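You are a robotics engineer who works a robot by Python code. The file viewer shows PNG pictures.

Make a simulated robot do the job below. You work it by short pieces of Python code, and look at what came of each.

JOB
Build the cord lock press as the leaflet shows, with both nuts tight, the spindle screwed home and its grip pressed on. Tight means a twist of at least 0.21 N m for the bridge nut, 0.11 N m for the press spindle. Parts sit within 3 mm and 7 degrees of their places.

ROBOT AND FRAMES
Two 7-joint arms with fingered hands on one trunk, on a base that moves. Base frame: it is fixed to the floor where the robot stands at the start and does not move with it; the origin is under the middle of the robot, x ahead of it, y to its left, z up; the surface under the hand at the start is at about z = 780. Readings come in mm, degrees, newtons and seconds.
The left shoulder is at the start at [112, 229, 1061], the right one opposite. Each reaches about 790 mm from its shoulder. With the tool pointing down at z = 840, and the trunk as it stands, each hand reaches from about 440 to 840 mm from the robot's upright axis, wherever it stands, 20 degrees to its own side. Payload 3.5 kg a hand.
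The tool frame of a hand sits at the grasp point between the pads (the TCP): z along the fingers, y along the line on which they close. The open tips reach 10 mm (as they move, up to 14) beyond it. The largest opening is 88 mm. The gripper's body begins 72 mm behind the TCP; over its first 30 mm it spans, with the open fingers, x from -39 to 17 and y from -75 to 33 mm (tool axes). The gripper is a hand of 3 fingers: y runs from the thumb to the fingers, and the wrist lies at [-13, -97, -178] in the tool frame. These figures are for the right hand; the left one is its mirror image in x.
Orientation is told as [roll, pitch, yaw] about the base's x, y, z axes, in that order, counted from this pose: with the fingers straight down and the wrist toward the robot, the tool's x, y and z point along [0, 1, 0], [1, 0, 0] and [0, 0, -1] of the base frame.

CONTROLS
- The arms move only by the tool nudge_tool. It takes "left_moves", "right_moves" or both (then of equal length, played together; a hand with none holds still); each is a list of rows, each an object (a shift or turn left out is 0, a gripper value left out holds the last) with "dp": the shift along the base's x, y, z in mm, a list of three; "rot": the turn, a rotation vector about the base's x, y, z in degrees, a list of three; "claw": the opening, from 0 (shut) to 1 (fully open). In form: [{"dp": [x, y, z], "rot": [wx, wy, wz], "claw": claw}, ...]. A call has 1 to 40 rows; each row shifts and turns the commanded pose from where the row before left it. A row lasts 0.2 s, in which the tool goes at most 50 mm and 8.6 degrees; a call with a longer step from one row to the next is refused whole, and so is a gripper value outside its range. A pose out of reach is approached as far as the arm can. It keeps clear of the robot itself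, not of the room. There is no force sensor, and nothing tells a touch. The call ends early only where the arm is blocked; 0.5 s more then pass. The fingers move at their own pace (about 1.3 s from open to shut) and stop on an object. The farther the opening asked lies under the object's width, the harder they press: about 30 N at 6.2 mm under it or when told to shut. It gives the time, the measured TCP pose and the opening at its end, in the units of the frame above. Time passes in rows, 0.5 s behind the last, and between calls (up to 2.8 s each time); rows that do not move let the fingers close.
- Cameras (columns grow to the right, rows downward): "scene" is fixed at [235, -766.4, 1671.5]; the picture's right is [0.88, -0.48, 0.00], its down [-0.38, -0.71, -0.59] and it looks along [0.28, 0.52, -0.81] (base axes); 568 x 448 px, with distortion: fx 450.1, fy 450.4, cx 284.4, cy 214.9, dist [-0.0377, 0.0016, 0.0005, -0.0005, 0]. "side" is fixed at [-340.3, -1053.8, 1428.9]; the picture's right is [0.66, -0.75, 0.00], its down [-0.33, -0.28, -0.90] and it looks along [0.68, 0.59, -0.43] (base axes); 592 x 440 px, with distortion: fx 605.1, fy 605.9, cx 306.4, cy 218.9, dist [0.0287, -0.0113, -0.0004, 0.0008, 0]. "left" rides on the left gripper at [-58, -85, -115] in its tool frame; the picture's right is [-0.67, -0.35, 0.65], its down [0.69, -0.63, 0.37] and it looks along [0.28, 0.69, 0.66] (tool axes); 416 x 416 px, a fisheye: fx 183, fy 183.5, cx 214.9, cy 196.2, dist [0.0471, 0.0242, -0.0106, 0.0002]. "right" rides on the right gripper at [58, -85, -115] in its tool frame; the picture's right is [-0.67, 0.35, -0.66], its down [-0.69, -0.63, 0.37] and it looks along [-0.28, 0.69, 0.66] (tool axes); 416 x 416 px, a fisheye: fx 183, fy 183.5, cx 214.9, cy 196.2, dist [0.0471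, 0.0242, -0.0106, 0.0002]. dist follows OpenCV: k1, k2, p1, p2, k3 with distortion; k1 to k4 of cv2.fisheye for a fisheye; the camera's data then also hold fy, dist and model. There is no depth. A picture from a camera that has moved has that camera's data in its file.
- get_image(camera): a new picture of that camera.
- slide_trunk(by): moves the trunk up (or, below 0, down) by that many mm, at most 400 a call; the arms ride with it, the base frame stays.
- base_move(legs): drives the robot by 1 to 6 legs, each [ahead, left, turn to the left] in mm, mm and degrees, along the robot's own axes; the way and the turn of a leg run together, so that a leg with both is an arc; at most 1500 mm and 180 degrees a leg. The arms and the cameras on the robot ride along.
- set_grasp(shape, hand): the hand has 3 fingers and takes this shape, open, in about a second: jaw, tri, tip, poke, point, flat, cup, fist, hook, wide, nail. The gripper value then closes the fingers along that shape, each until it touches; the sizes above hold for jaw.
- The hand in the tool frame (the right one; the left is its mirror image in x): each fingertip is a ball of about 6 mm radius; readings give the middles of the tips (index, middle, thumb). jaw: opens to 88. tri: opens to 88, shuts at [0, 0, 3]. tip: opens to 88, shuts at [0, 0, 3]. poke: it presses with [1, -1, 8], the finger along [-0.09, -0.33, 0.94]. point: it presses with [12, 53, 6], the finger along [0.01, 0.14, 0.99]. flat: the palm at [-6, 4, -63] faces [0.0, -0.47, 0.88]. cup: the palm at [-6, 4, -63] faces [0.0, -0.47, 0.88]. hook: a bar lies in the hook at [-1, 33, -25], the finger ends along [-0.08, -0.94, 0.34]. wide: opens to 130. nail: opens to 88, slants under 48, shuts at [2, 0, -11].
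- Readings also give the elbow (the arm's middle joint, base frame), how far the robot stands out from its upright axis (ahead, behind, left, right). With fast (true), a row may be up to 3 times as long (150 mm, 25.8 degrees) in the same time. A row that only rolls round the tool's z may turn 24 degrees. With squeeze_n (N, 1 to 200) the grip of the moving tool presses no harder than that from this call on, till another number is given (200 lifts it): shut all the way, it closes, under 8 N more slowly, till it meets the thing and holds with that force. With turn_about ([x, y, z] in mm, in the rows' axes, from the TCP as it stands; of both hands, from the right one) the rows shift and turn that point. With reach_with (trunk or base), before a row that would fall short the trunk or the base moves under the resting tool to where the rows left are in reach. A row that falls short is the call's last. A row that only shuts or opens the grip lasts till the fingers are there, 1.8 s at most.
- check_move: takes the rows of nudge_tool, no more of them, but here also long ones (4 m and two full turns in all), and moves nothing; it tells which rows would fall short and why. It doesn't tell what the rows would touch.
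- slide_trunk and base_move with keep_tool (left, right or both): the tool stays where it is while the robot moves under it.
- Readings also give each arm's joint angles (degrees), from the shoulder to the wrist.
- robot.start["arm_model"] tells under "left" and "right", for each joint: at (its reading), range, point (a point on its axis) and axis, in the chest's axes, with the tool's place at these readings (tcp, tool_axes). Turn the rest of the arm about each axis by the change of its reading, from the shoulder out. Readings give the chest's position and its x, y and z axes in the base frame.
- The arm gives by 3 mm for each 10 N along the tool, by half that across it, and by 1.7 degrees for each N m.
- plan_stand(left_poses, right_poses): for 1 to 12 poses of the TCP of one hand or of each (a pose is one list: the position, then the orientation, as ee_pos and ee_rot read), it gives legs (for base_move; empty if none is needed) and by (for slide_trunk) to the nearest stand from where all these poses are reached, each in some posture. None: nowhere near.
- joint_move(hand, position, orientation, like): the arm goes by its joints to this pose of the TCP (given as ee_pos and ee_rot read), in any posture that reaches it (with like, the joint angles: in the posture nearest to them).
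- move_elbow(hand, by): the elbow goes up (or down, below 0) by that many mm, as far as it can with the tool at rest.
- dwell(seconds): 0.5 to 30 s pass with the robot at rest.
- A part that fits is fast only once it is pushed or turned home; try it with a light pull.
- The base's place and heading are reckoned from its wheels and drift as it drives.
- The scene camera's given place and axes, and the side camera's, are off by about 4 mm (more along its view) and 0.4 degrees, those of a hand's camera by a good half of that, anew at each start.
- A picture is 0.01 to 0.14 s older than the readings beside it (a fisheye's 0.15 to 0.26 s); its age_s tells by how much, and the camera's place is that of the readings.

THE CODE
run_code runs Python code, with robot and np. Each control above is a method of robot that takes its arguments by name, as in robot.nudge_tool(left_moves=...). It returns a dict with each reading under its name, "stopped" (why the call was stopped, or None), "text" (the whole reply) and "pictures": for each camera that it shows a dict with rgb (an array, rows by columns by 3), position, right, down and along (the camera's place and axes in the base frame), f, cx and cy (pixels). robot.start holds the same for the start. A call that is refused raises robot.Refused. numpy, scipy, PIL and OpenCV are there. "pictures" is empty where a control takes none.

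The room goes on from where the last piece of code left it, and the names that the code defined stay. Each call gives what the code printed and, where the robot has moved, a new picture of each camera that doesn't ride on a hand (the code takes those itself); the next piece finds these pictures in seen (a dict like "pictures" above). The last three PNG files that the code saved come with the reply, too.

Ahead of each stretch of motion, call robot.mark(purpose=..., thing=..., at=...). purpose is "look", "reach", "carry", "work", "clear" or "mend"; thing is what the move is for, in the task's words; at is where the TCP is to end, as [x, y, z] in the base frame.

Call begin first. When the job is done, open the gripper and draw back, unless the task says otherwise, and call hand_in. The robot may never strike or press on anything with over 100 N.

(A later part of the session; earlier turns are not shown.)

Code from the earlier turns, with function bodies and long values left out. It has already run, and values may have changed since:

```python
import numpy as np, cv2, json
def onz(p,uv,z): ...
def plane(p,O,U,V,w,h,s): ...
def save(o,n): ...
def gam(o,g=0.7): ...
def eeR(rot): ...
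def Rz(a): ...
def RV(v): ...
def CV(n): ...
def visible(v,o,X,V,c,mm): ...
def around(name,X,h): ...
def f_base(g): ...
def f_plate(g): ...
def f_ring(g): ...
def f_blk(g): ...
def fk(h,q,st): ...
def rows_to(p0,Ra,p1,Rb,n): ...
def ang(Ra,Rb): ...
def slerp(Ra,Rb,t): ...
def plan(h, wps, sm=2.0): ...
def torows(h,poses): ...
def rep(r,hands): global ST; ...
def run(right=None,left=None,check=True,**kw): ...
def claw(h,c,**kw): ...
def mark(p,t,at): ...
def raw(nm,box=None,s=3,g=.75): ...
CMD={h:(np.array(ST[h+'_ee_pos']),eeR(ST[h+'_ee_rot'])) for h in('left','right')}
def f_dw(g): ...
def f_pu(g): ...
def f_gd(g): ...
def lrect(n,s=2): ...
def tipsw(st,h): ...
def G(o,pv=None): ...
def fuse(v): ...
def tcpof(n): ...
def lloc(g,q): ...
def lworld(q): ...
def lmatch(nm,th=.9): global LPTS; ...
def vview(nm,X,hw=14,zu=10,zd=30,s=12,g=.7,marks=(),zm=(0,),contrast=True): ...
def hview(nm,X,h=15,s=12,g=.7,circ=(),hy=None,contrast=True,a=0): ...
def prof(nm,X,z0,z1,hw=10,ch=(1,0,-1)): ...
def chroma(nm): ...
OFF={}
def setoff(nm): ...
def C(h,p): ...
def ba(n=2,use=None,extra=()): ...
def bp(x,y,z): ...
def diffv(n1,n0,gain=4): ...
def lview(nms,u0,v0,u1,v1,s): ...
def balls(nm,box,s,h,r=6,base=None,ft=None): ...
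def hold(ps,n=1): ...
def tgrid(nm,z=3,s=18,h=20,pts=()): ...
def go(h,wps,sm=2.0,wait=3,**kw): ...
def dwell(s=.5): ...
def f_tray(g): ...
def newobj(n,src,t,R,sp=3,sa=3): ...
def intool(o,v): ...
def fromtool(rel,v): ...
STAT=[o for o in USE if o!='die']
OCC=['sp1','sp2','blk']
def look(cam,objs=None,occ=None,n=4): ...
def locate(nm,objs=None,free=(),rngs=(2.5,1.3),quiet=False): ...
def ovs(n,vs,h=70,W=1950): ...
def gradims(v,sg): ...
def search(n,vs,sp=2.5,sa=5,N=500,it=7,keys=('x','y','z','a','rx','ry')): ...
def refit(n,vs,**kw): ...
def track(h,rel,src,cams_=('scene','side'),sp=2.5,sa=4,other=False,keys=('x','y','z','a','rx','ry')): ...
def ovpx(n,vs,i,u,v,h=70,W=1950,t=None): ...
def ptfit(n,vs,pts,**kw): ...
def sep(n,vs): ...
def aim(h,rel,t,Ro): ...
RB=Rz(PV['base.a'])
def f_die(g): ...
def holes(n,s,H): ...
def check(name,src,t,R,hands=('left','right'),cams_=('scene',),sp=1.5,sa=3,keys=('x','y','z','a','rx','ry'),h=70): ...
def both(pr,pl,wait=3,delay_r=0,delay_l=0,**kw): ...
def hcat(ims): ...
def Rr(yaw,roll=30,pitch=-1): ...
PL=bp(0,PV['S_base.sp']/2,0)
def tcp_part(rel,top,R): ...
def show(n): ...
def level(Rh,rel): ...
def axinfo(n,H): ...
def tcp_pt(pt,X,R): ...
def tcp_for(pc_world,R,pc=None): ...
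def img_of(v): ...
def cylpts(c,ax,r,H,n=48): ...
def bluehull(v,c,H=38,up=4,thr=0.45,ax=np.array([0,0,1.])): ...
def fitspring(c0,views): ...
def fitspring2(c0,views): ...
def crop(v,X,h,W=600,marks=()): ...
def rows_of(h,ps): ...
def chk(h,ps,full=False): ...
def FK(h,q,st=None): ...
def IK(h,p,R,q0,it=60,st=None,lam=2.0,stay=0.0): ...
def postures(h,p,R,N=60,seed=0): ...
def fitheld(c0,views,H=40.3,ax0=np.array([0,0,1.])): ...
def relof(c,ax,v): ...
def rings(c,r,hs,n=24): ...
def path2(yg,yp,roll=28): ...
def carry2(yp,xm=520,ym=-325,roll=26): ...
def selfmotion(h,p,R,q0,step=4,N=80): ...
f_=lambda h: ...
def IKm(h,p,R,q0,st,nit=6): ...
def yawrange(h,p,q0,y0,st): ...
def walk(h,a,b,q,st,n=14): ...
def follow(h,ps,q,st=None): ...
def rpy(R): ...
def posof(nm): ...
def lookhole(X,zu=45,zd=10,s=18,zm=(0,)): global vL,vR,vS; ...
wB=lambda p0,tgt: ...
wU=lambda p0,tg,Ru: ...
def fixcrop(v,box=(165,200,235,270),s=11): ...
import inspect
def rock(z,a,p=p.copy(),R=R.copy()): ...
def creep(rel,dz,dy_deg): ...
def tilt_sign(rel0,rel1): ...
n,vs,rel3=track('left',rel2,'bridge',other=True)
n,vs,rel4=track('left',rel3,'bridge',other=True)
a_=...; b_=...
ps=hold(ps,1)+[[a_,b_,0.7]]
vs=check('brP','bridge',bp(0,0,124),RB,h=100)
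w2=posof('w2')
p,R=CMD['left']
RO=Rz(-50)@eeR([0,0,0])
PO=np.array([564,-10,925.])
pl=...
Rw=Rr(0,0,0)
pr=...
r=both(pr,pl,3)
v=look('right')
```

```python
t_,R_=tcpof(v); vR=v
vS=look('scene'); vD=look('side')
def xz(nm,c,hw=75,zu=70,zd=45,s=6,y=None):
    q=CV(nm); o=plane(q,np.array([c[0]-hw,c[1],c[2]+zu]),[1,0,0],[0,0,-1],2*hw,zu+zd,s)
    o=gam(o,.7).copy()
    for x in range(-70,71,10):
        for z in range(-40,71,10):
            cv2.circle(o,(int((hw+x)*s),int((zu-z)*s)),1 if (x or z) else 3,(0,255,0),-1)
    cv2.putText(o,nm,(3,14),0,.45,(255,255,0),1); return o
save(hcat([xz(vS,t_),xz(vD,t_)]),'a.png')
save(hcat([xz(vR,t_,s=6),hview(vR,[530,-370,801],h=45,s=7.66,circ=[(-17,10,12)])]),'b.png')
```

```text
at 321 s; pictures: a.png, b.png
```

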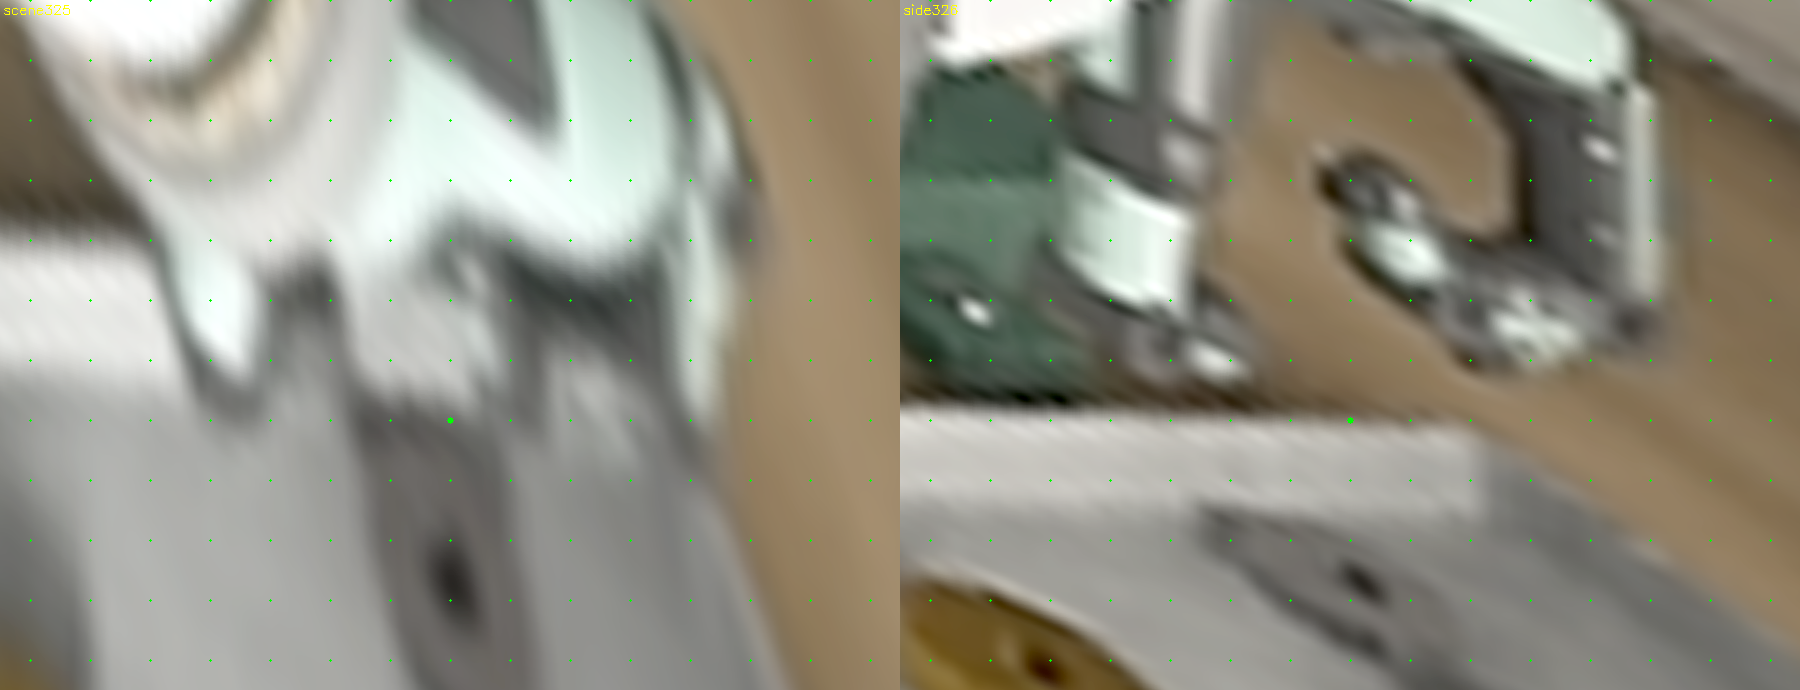

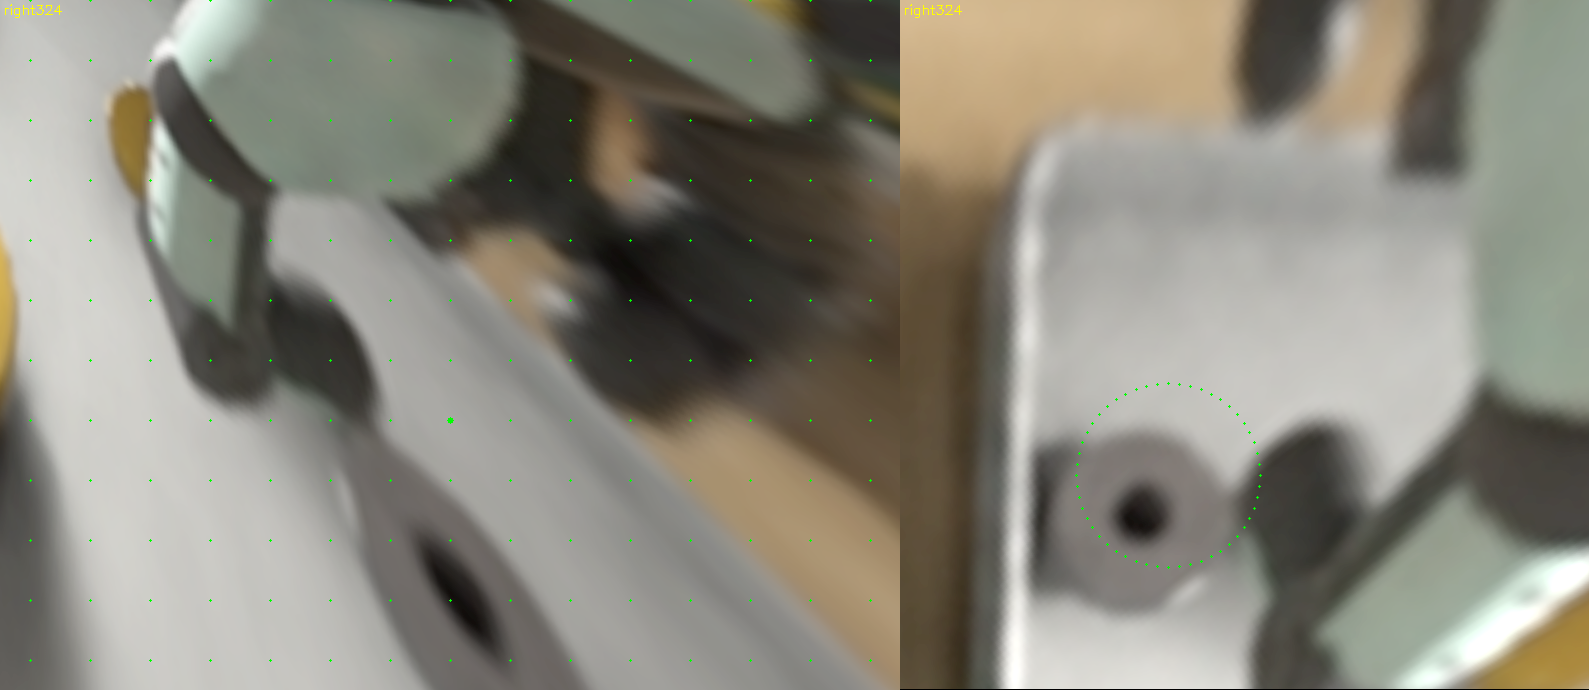

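```python
def sph(v,c,r,n=18):
    d=c-CV(v)['position']; d/=np.linalg.norm(d); a=np.cross(d,[0,0,1.]); a/=np.linalg.norm(a); b=np.cross(d,a)
    return [c+r*(np.cos(t)*a+np.sin(t)*b) for t in np.linspace(0,2*np.pi,n,endpoint=False)]
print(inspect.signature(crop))
S_=[((0.6,23.3,-11.5),6),((1,-24,-12.2),6),((-7.9,-3.3,-39.7),6),((3,38,-20),7),((1,-38,-14),7)]
ims=[]
for w in (vR,vS,vD):
    mk=[]
    for c,rr in S_: mk+=sph(w,t_+R_@np.array(c),rr)
    ims.append(gam(crop(w,t_+[10,0,22],55,660,marks=mk),.65))
save(hcat(ims),'a.png')
```

```text
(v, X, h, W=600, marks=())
at 321 s; pictures: a.png
```

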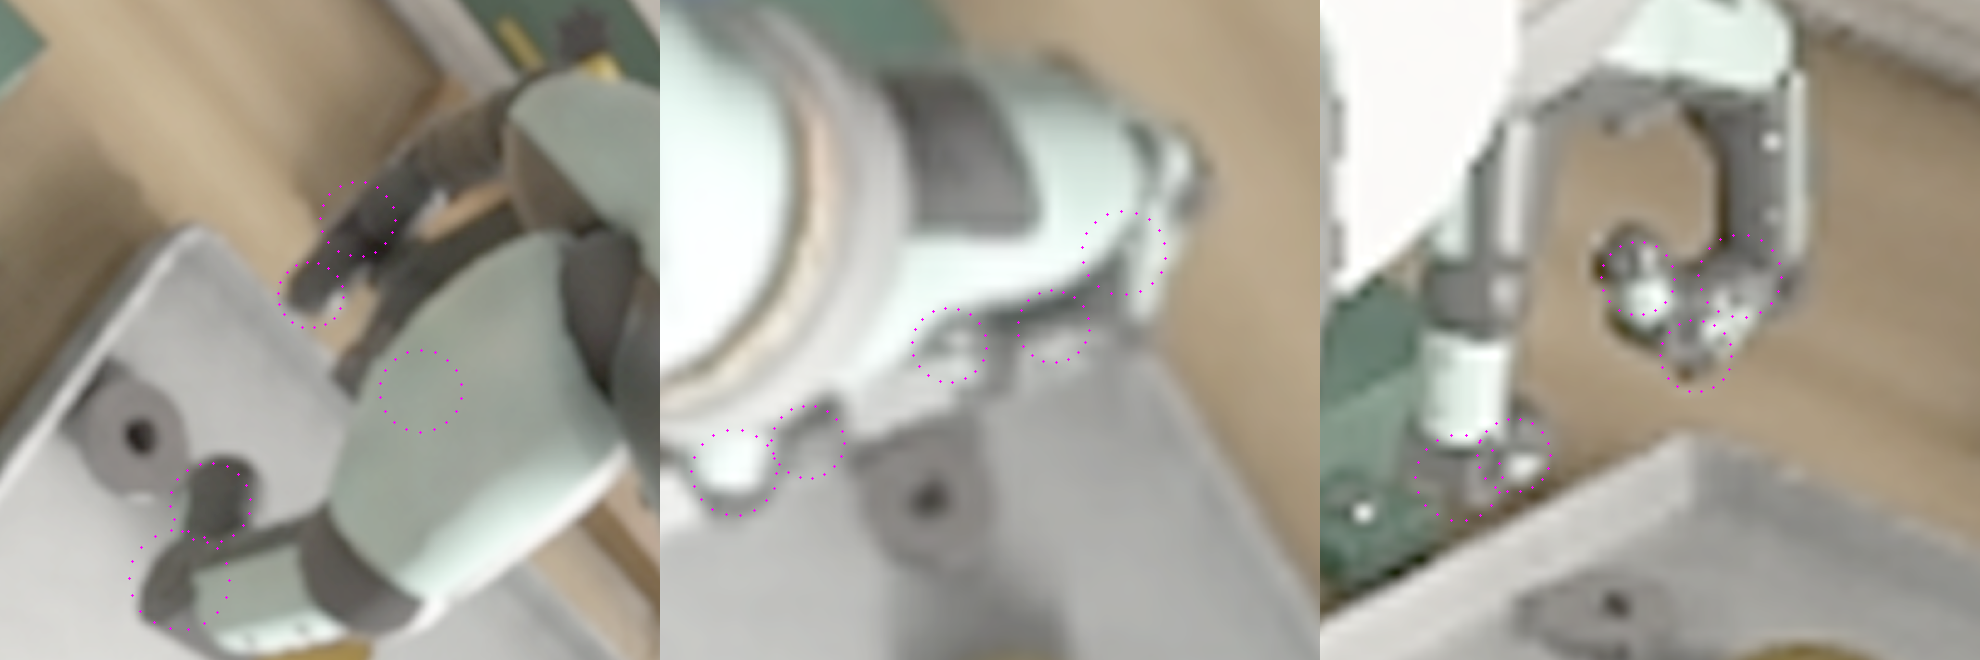

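```python
locate(vR,free=['w2.x','w2.y']); show('w2'); w2=posof('w2')
Rw=Rr(0,0,-0.8)
tg=np.array([w2[0]-0.7,w2[1],792.0])-Rw@np.array([1.0,-0.35,-11.8])
pc=tg-OFF['right'][0]; Rc=OFF['right'][1].T@Rw; print(tg)
r=go('right',[(pc+[0,0,9],Rc,10,0.34),(pc+[0,0,6],Rc,4)],sm=1)
v=look('right'); locate(v); t_,R_=tcpof(v); print(R_.T@(w2-t_))
save(hcat([gam(crop(v,w2+[10,0,5],45,800),.7),hview(v,w2,h=25,s=16,circ=[12,3.9])]),'a.png')
```

```text
{'right324': (255, 0.18)}
right324 res [ 0.1  -0.54 -0.38  0.   -0.08 -0.06] true [ 512.6  -360.48  819.29] off [ 1.03  0.37 -1.4 ] [ 0.01 -0.11  0.26]
w2 {'x': 513.05, 'y': -359.84, 'z': 792.27}
[ 512.86 -360.84  780.21]
t 322.6 right [511.9, -360.5, 786.6] [-0.2, -0.4, -0.2] err [ 0.07  0.71 -1.  ] [-0.18  0.29  0.06] w 29.9 [[1.0, 20.9, -11.5], [-7.2, -2.9, -40.2], [0.9, -22.5, -10.2]]
{'right327': (216, 0.21)}
right327 res [-0.01  0.36  0.28  0.09  0.01  0.02] true [ 512.37 -359.93  786.28] off [ 0.54  1.28 -1.33] [-0.03  0.27  0.08]
[ 0.09  0.73 -5.99]
at 323 s; pictures: scene, side, a.png
```

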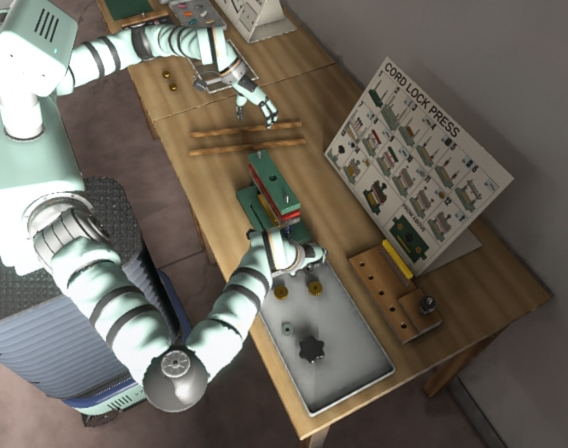

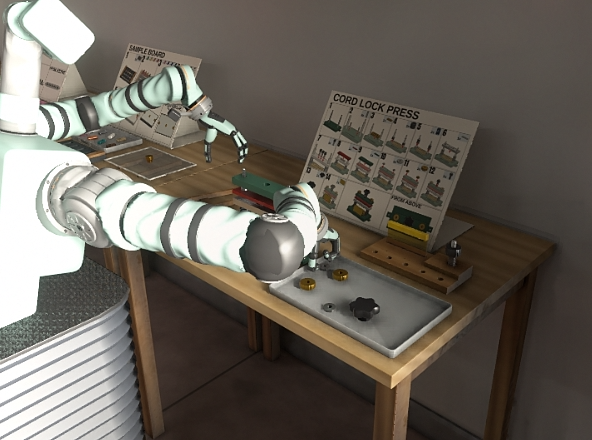

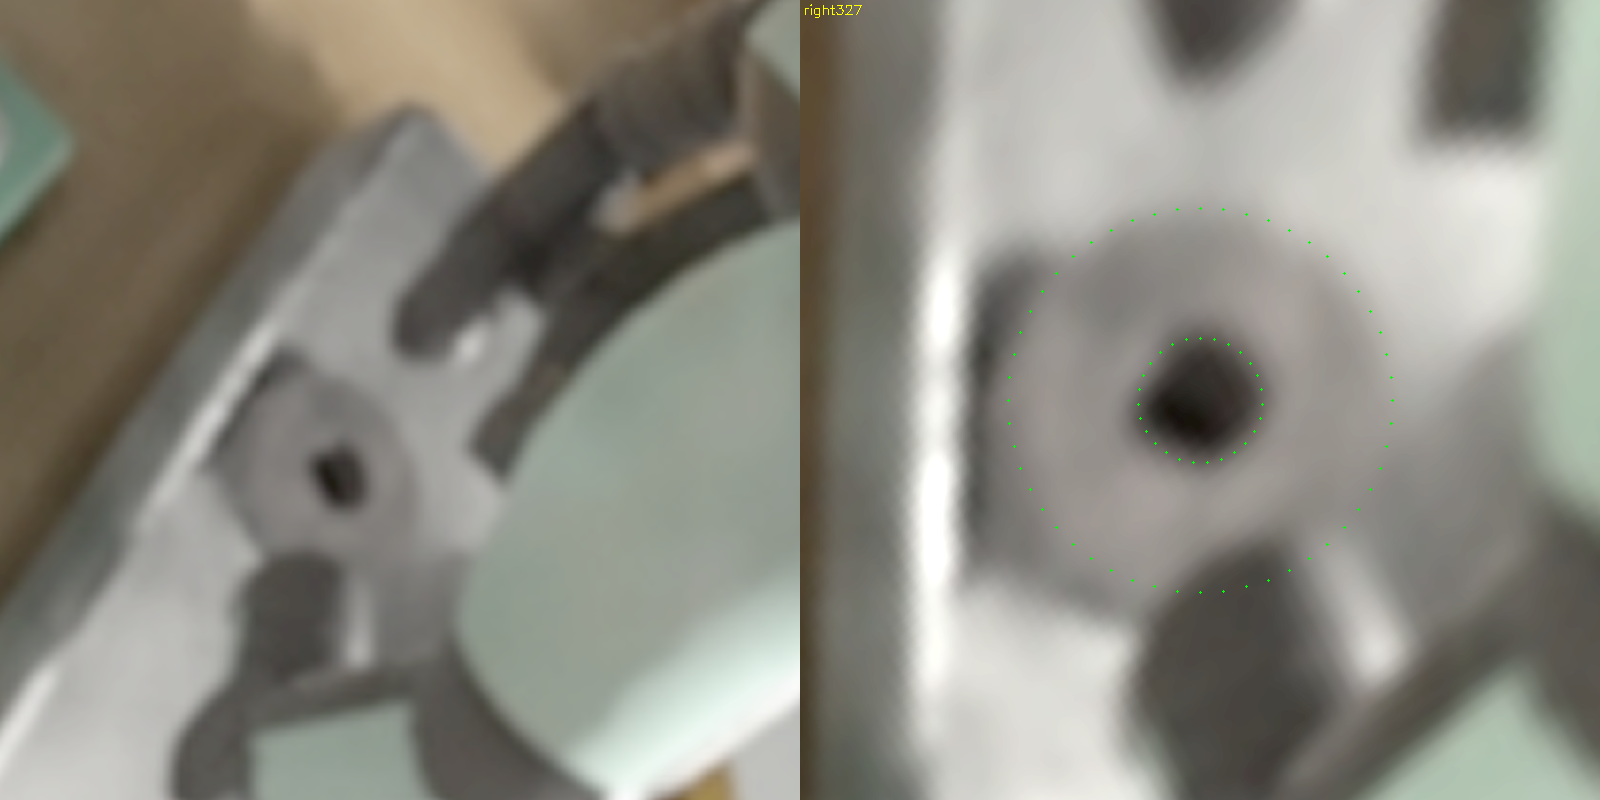

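```python
p,R=CMD['right']
pd=p+[0.7,-0.8,-6.0]
r=run(right=[[p+[0.7,-0.8,-3],R,None],[pd,R,None],[pd,R,None],[pd,R,0.0]],squeeze_n=5)
STAT.remove('w2')
v=look('right'); locate(v); t_,R_=tcpof(v); print(R_.T@(w2-t_))
save(hcat([gam(crop(v,w2+[10,0,5],45,800),.7),hview(v,w2,h=25,s=16,circ=[12,3.9])]),'a.png')
```

```text
t 324.6 right [511.8, -360.9, 781.2] [-0.2, -0.4, -0.2] err [-0.73  1.11 -0.4 ] [-0.18  0.29  0.06] w 19.4 [[1.8, 14.9, -10.9], [-7.2, -3.4, -43.0], [2.2, -16.6, -12.4]]
{'right328': (169, 0.2)}
right328 res [ 0.1  -0.15  0.65  0.1  -0.01  0.03] true [ 512.38 -361.14  781.59] off [-0.15  0.87 -0.02] [-0.05  0.28  0.07]
[  1.29   0.74 -10.68]
at 325 s; pictures: scene, side, a.png
```

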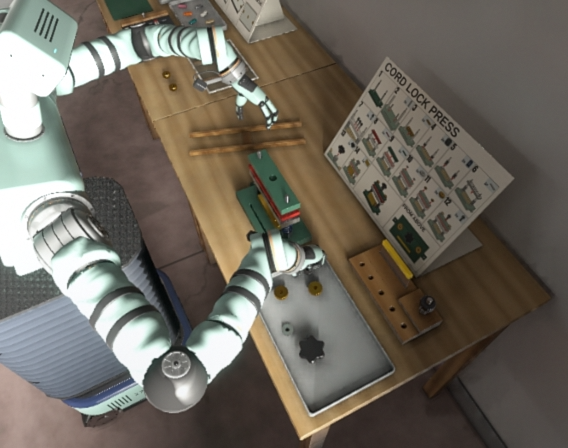

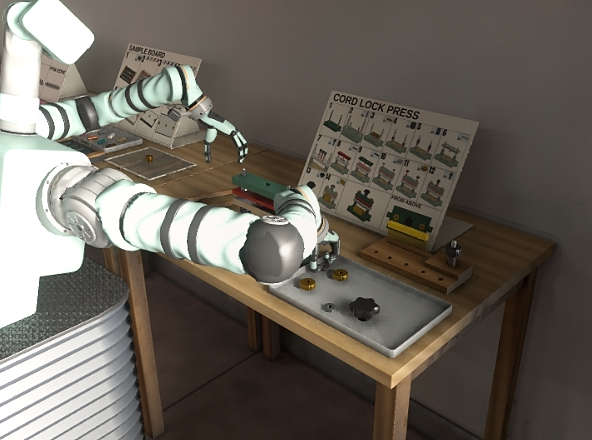

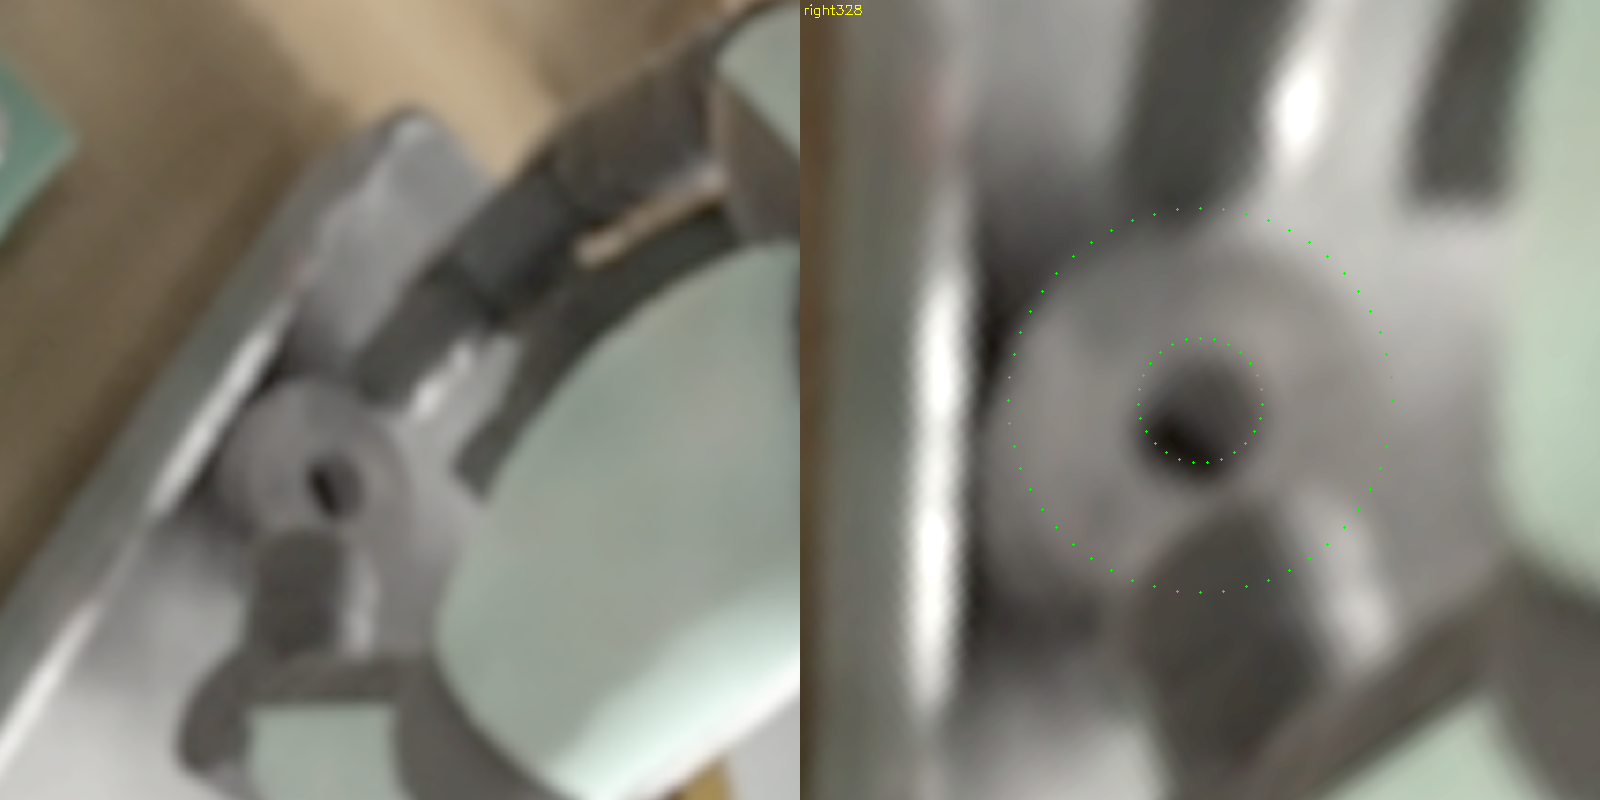

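```python
mark('carry','washer',list(PL+[0,0,135]))
relW=(np.array([1.4,-0.4,-10.7]),R_.T@np.eye(3))
p,R=CMD['right']
r=run(right=hold([[p+[0,0,z],R,None] for z in (4,12,20,28)],3))
n,vs,rel=track('right',relW,'w2',sp=2,sa=10,keys=('x','y','z','rx','ry'))
save(ovs(n,vs,30),'a.png')
```

```text
t 326.1 right [513.4, -362.3, 807.2] [-0.2, -0.4, -0.2] err [ 0.87 -0.29 -2.4 ] [-0.18  0.29  0.06] w 15.9 [[2.0, 13.5, -9.5], [-6.5, -3.3, -45.0], [2.1, -17.3, -11.4]]
{'right329': (188, 0.18)}
right329 res [-0.39  0.3   0.17 -0.06 -0.05  0.01] true [ 513.24 -361.92  806.95] off [ 0.71  0.09 -2.65] [-0.16  0.2   0.06]
{'right329': (29, 0.19), 'side331': (25, 0.24)}
w2_329 {'x': 510.87, 'y': -358.82, 'z': 816.14, 'a': -0.0, 'rx': -1.46, 'ry': -0.29}
in tool [ 3.07 -2.3  -9.22] [ 0.19 -1.28 -0.2 ] {'right329': 29, 'scene330': 0, 'side331': 25}
at 326 s; pictures: scene, side, a.png
```

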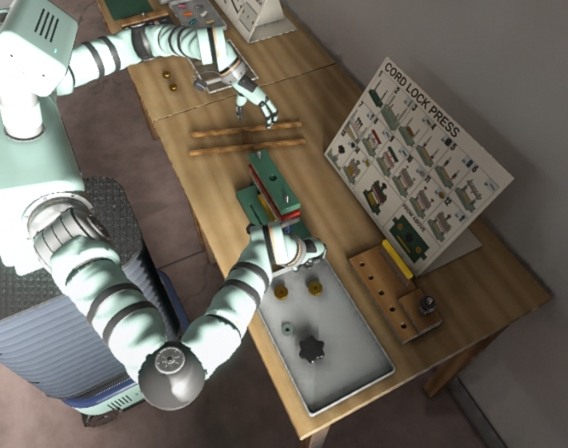

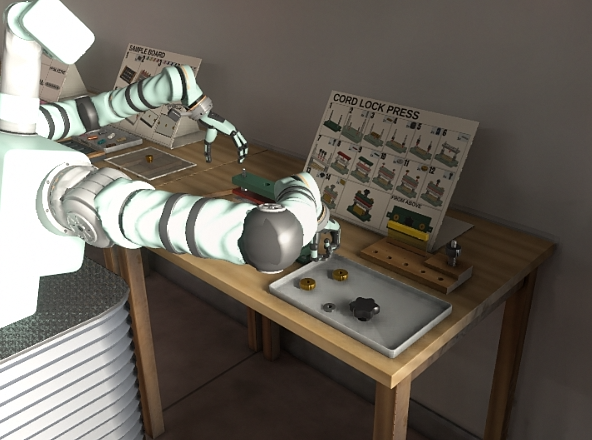

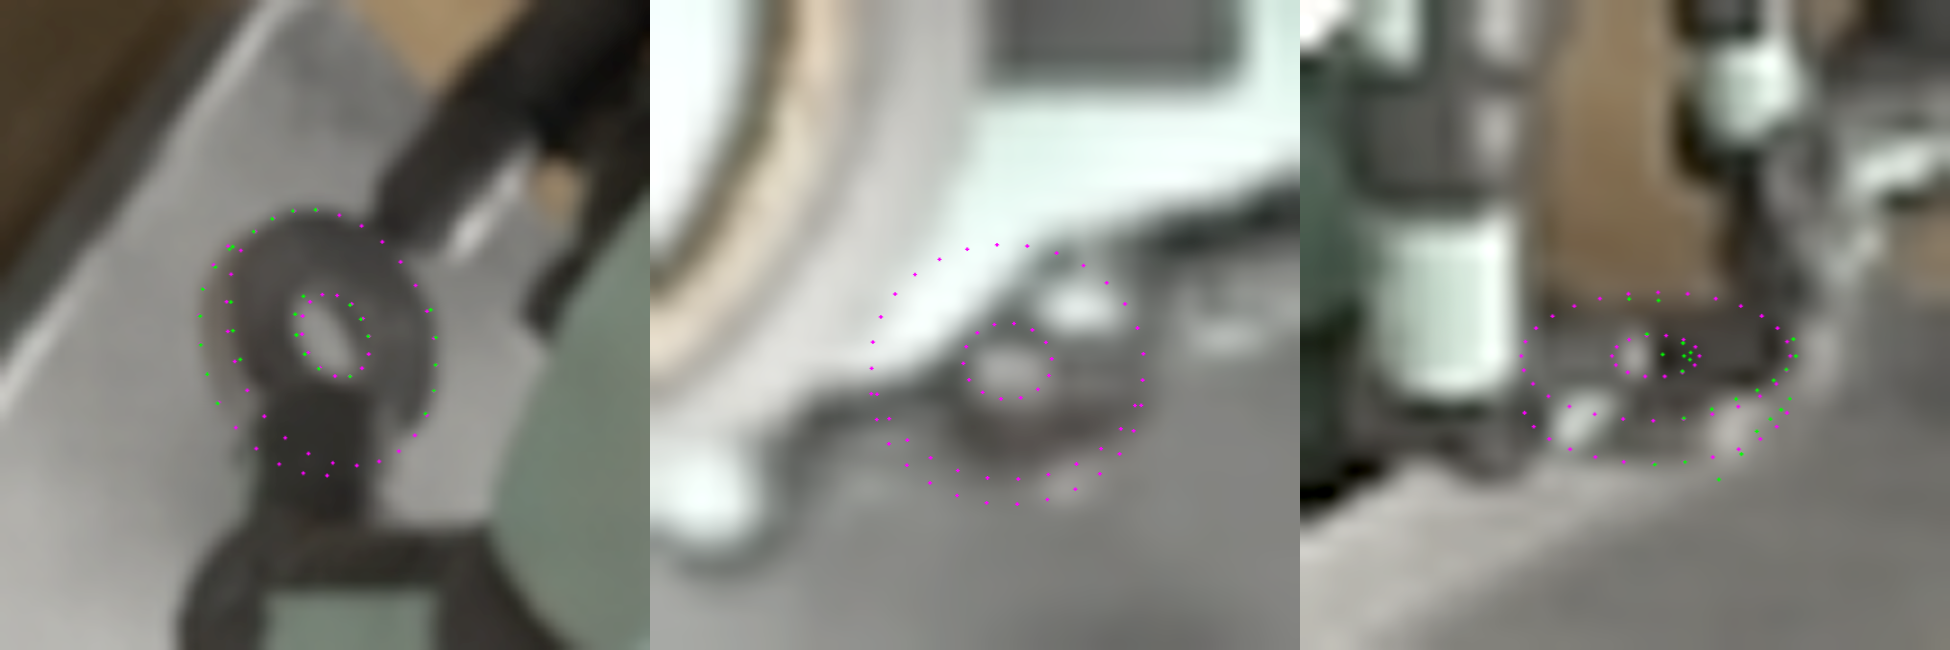

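```python
relW=(rel[0],rel[1])
p,R=CMD['right']
Rh=Rr(0,0,-0.6)
def tcp_w(rel,top,R): return np.array(top,float)-R@rel[0]
ph=tcp_w(relW,PL+[0,0,142+4.3+5],Rh)-np.array([0.8,0.5,-2.0])
ps=plan('right',[(p+[0,0,60],None,25),(np.array([515,-350,950.]),None,35),(np.array([517,-280,966.]),Rh,40),(ph+[0,-25,14],Rh,40),(ph,Rh,12)])
print(len(ps),chk('right',ps))
r=run(right=hold(ps,3))
n,vs,rel=track('right',relW,'w2',sp=2,sa=10,keys=('x','y','z','rx','ry'),other=True)
print(posof(n)-PL)
save(ovs(n,vs,25),'a.png')
save(hcat([vview(w,PL+[0,0,142],hw=16,zu=22,zd=20,s=15) for w in vs]),'b.png')
```

```text
15 every row is in reach
t 329.8 right [520.5, -124.7, 946.3] [0.1, -0.6, 0.3] err [ 0.61  1.78 -1.69] [0.1 0.  0.3] w 0.0 [[2.8, 2.2, -11.0], [-6.6, -2.8, -46.4], [2.2, -5.7, -12.6]]
{'right332': (334, 0.3)}
right332 res [-0.6  -1.72 -0.89 -0.21 -0.35 -0.08] true [ 520.15 -126.91  945.  ] off [ 0.26 -0.43 -2.98] [-0.05 -0.32  0.19]
{'left335': (321, 0.19)}
left335 res [-0.41 -0.51  1.27  0.15  0.06  0.09] true [562.1   -8.79 927.62] off [-1.9   1.21  2.62] [0.13 0.02 0.21]
{'right332': (2, 0.14), 'scene333': (4, 0.57), 'left335': (4, 0.7)}
w2_332 {'x': 523.75, 'y': -128.26, 'z': 960.6, 'a': 0.39, 'rx': -11.36, 'ry': -17.75}
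in tool [ -1.38   3.84 -15.54] [-16.86 -11.27  -0.28] {'right332': 2, 'scene333': 4, 'side334': 0, 'left335': 4}
[  5.45  -5.35 156.72]
at 330 s; pictures: scene, side, a.png, b.png
```

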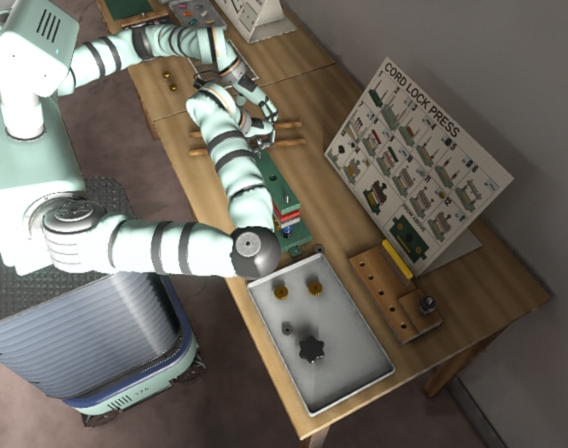

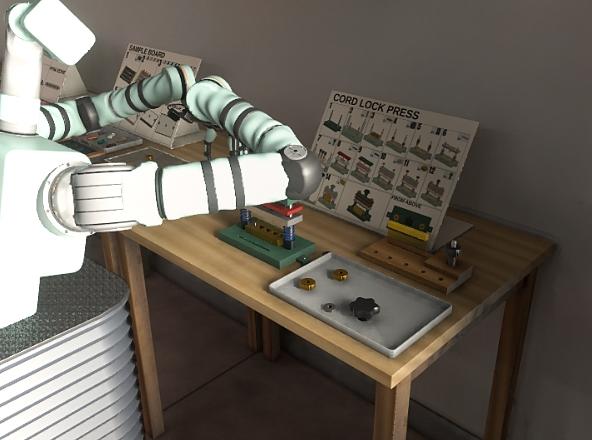

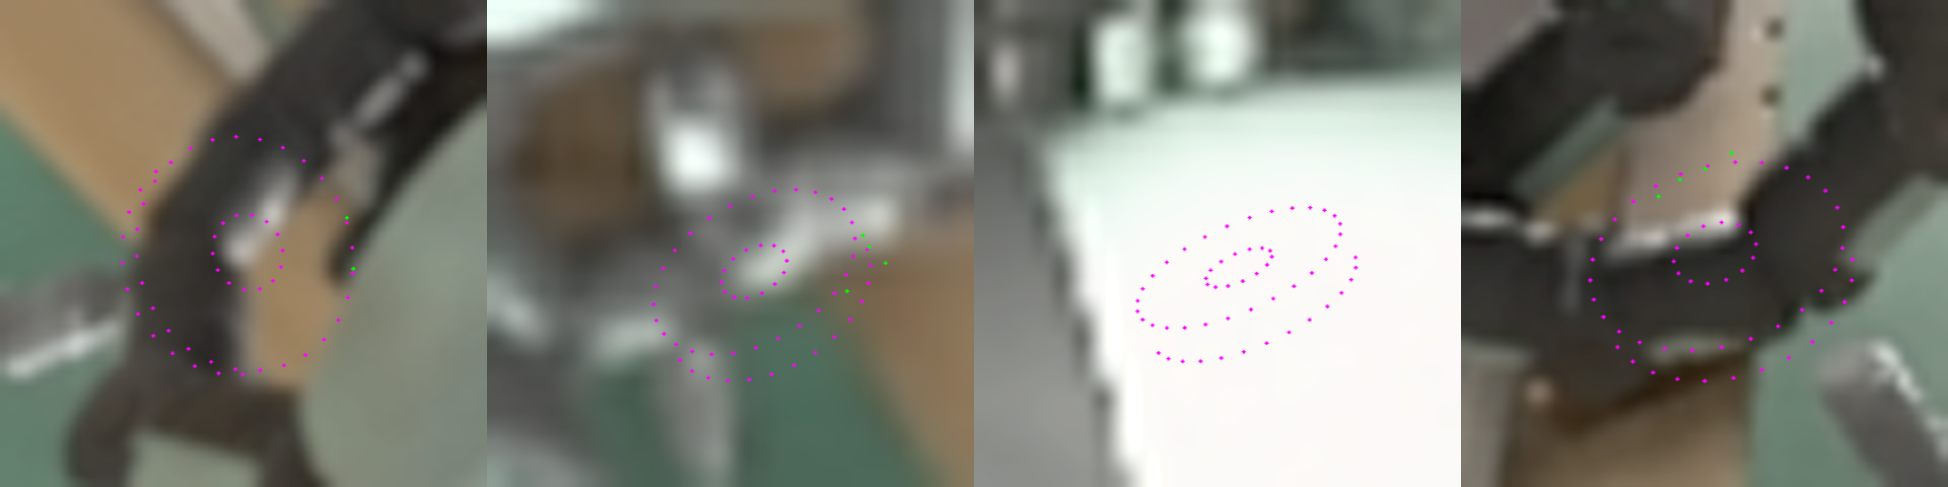

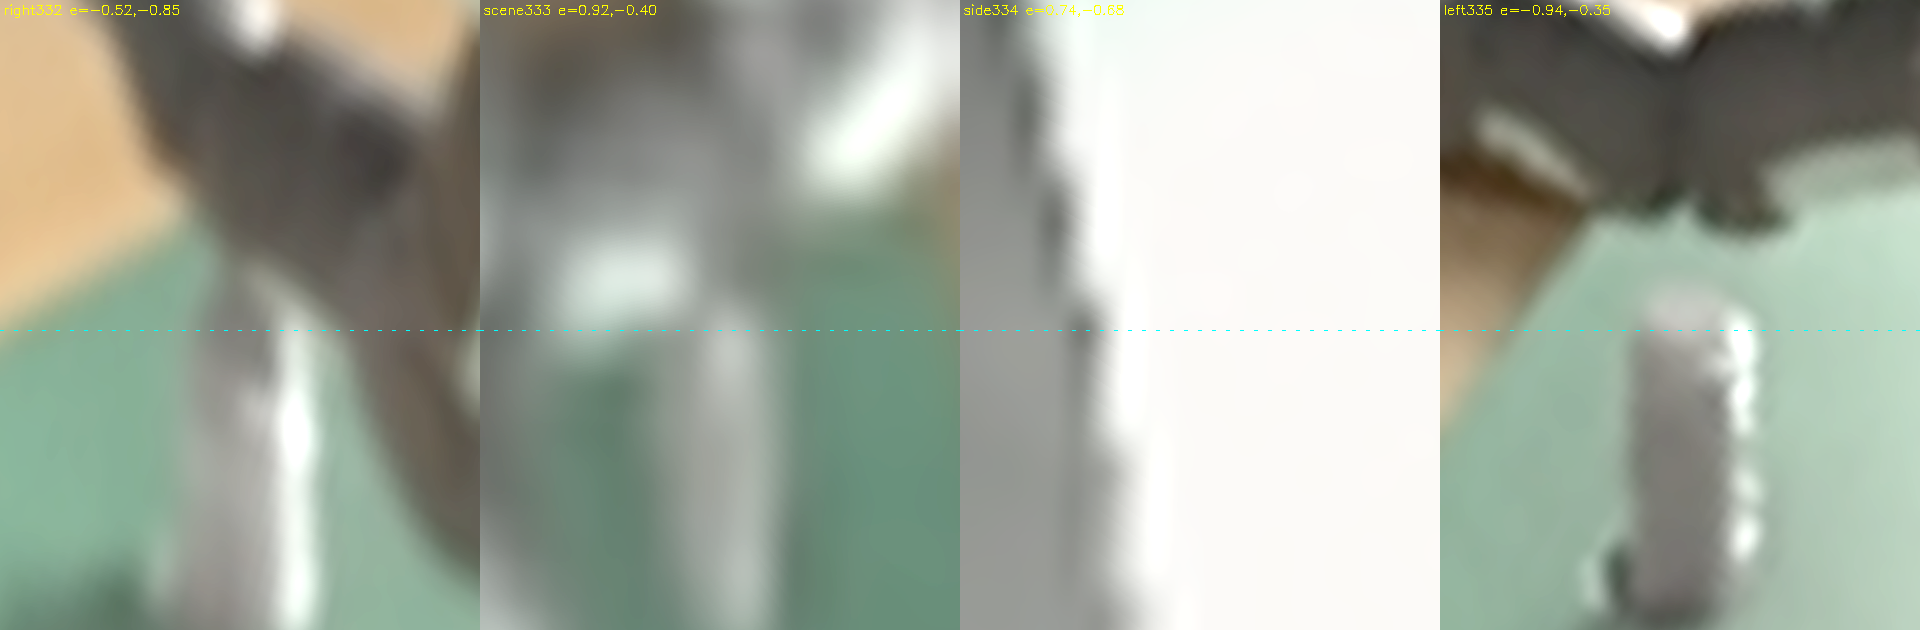

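```python
vR,vS,vD,vL=vs
print(onz(CV(vS),(319,249),789) if True else '')
X=np.array(onz(CV(vS),(319,249),789)).ravel()
save(hcat([gam(crop(w,X,50,490),.7) for w in vs]),'a.png')
save(hcat([cv2.resize(CV(w)['rgb'],None,fx=2,fy=2,interpolation=cv2.INTER_CUBIC) for w in (vR,vL)]),'b.png')
```

```text
[ 562.88 -327.33  789.  ]
at 330 s; pictures: a.png, b.png
```

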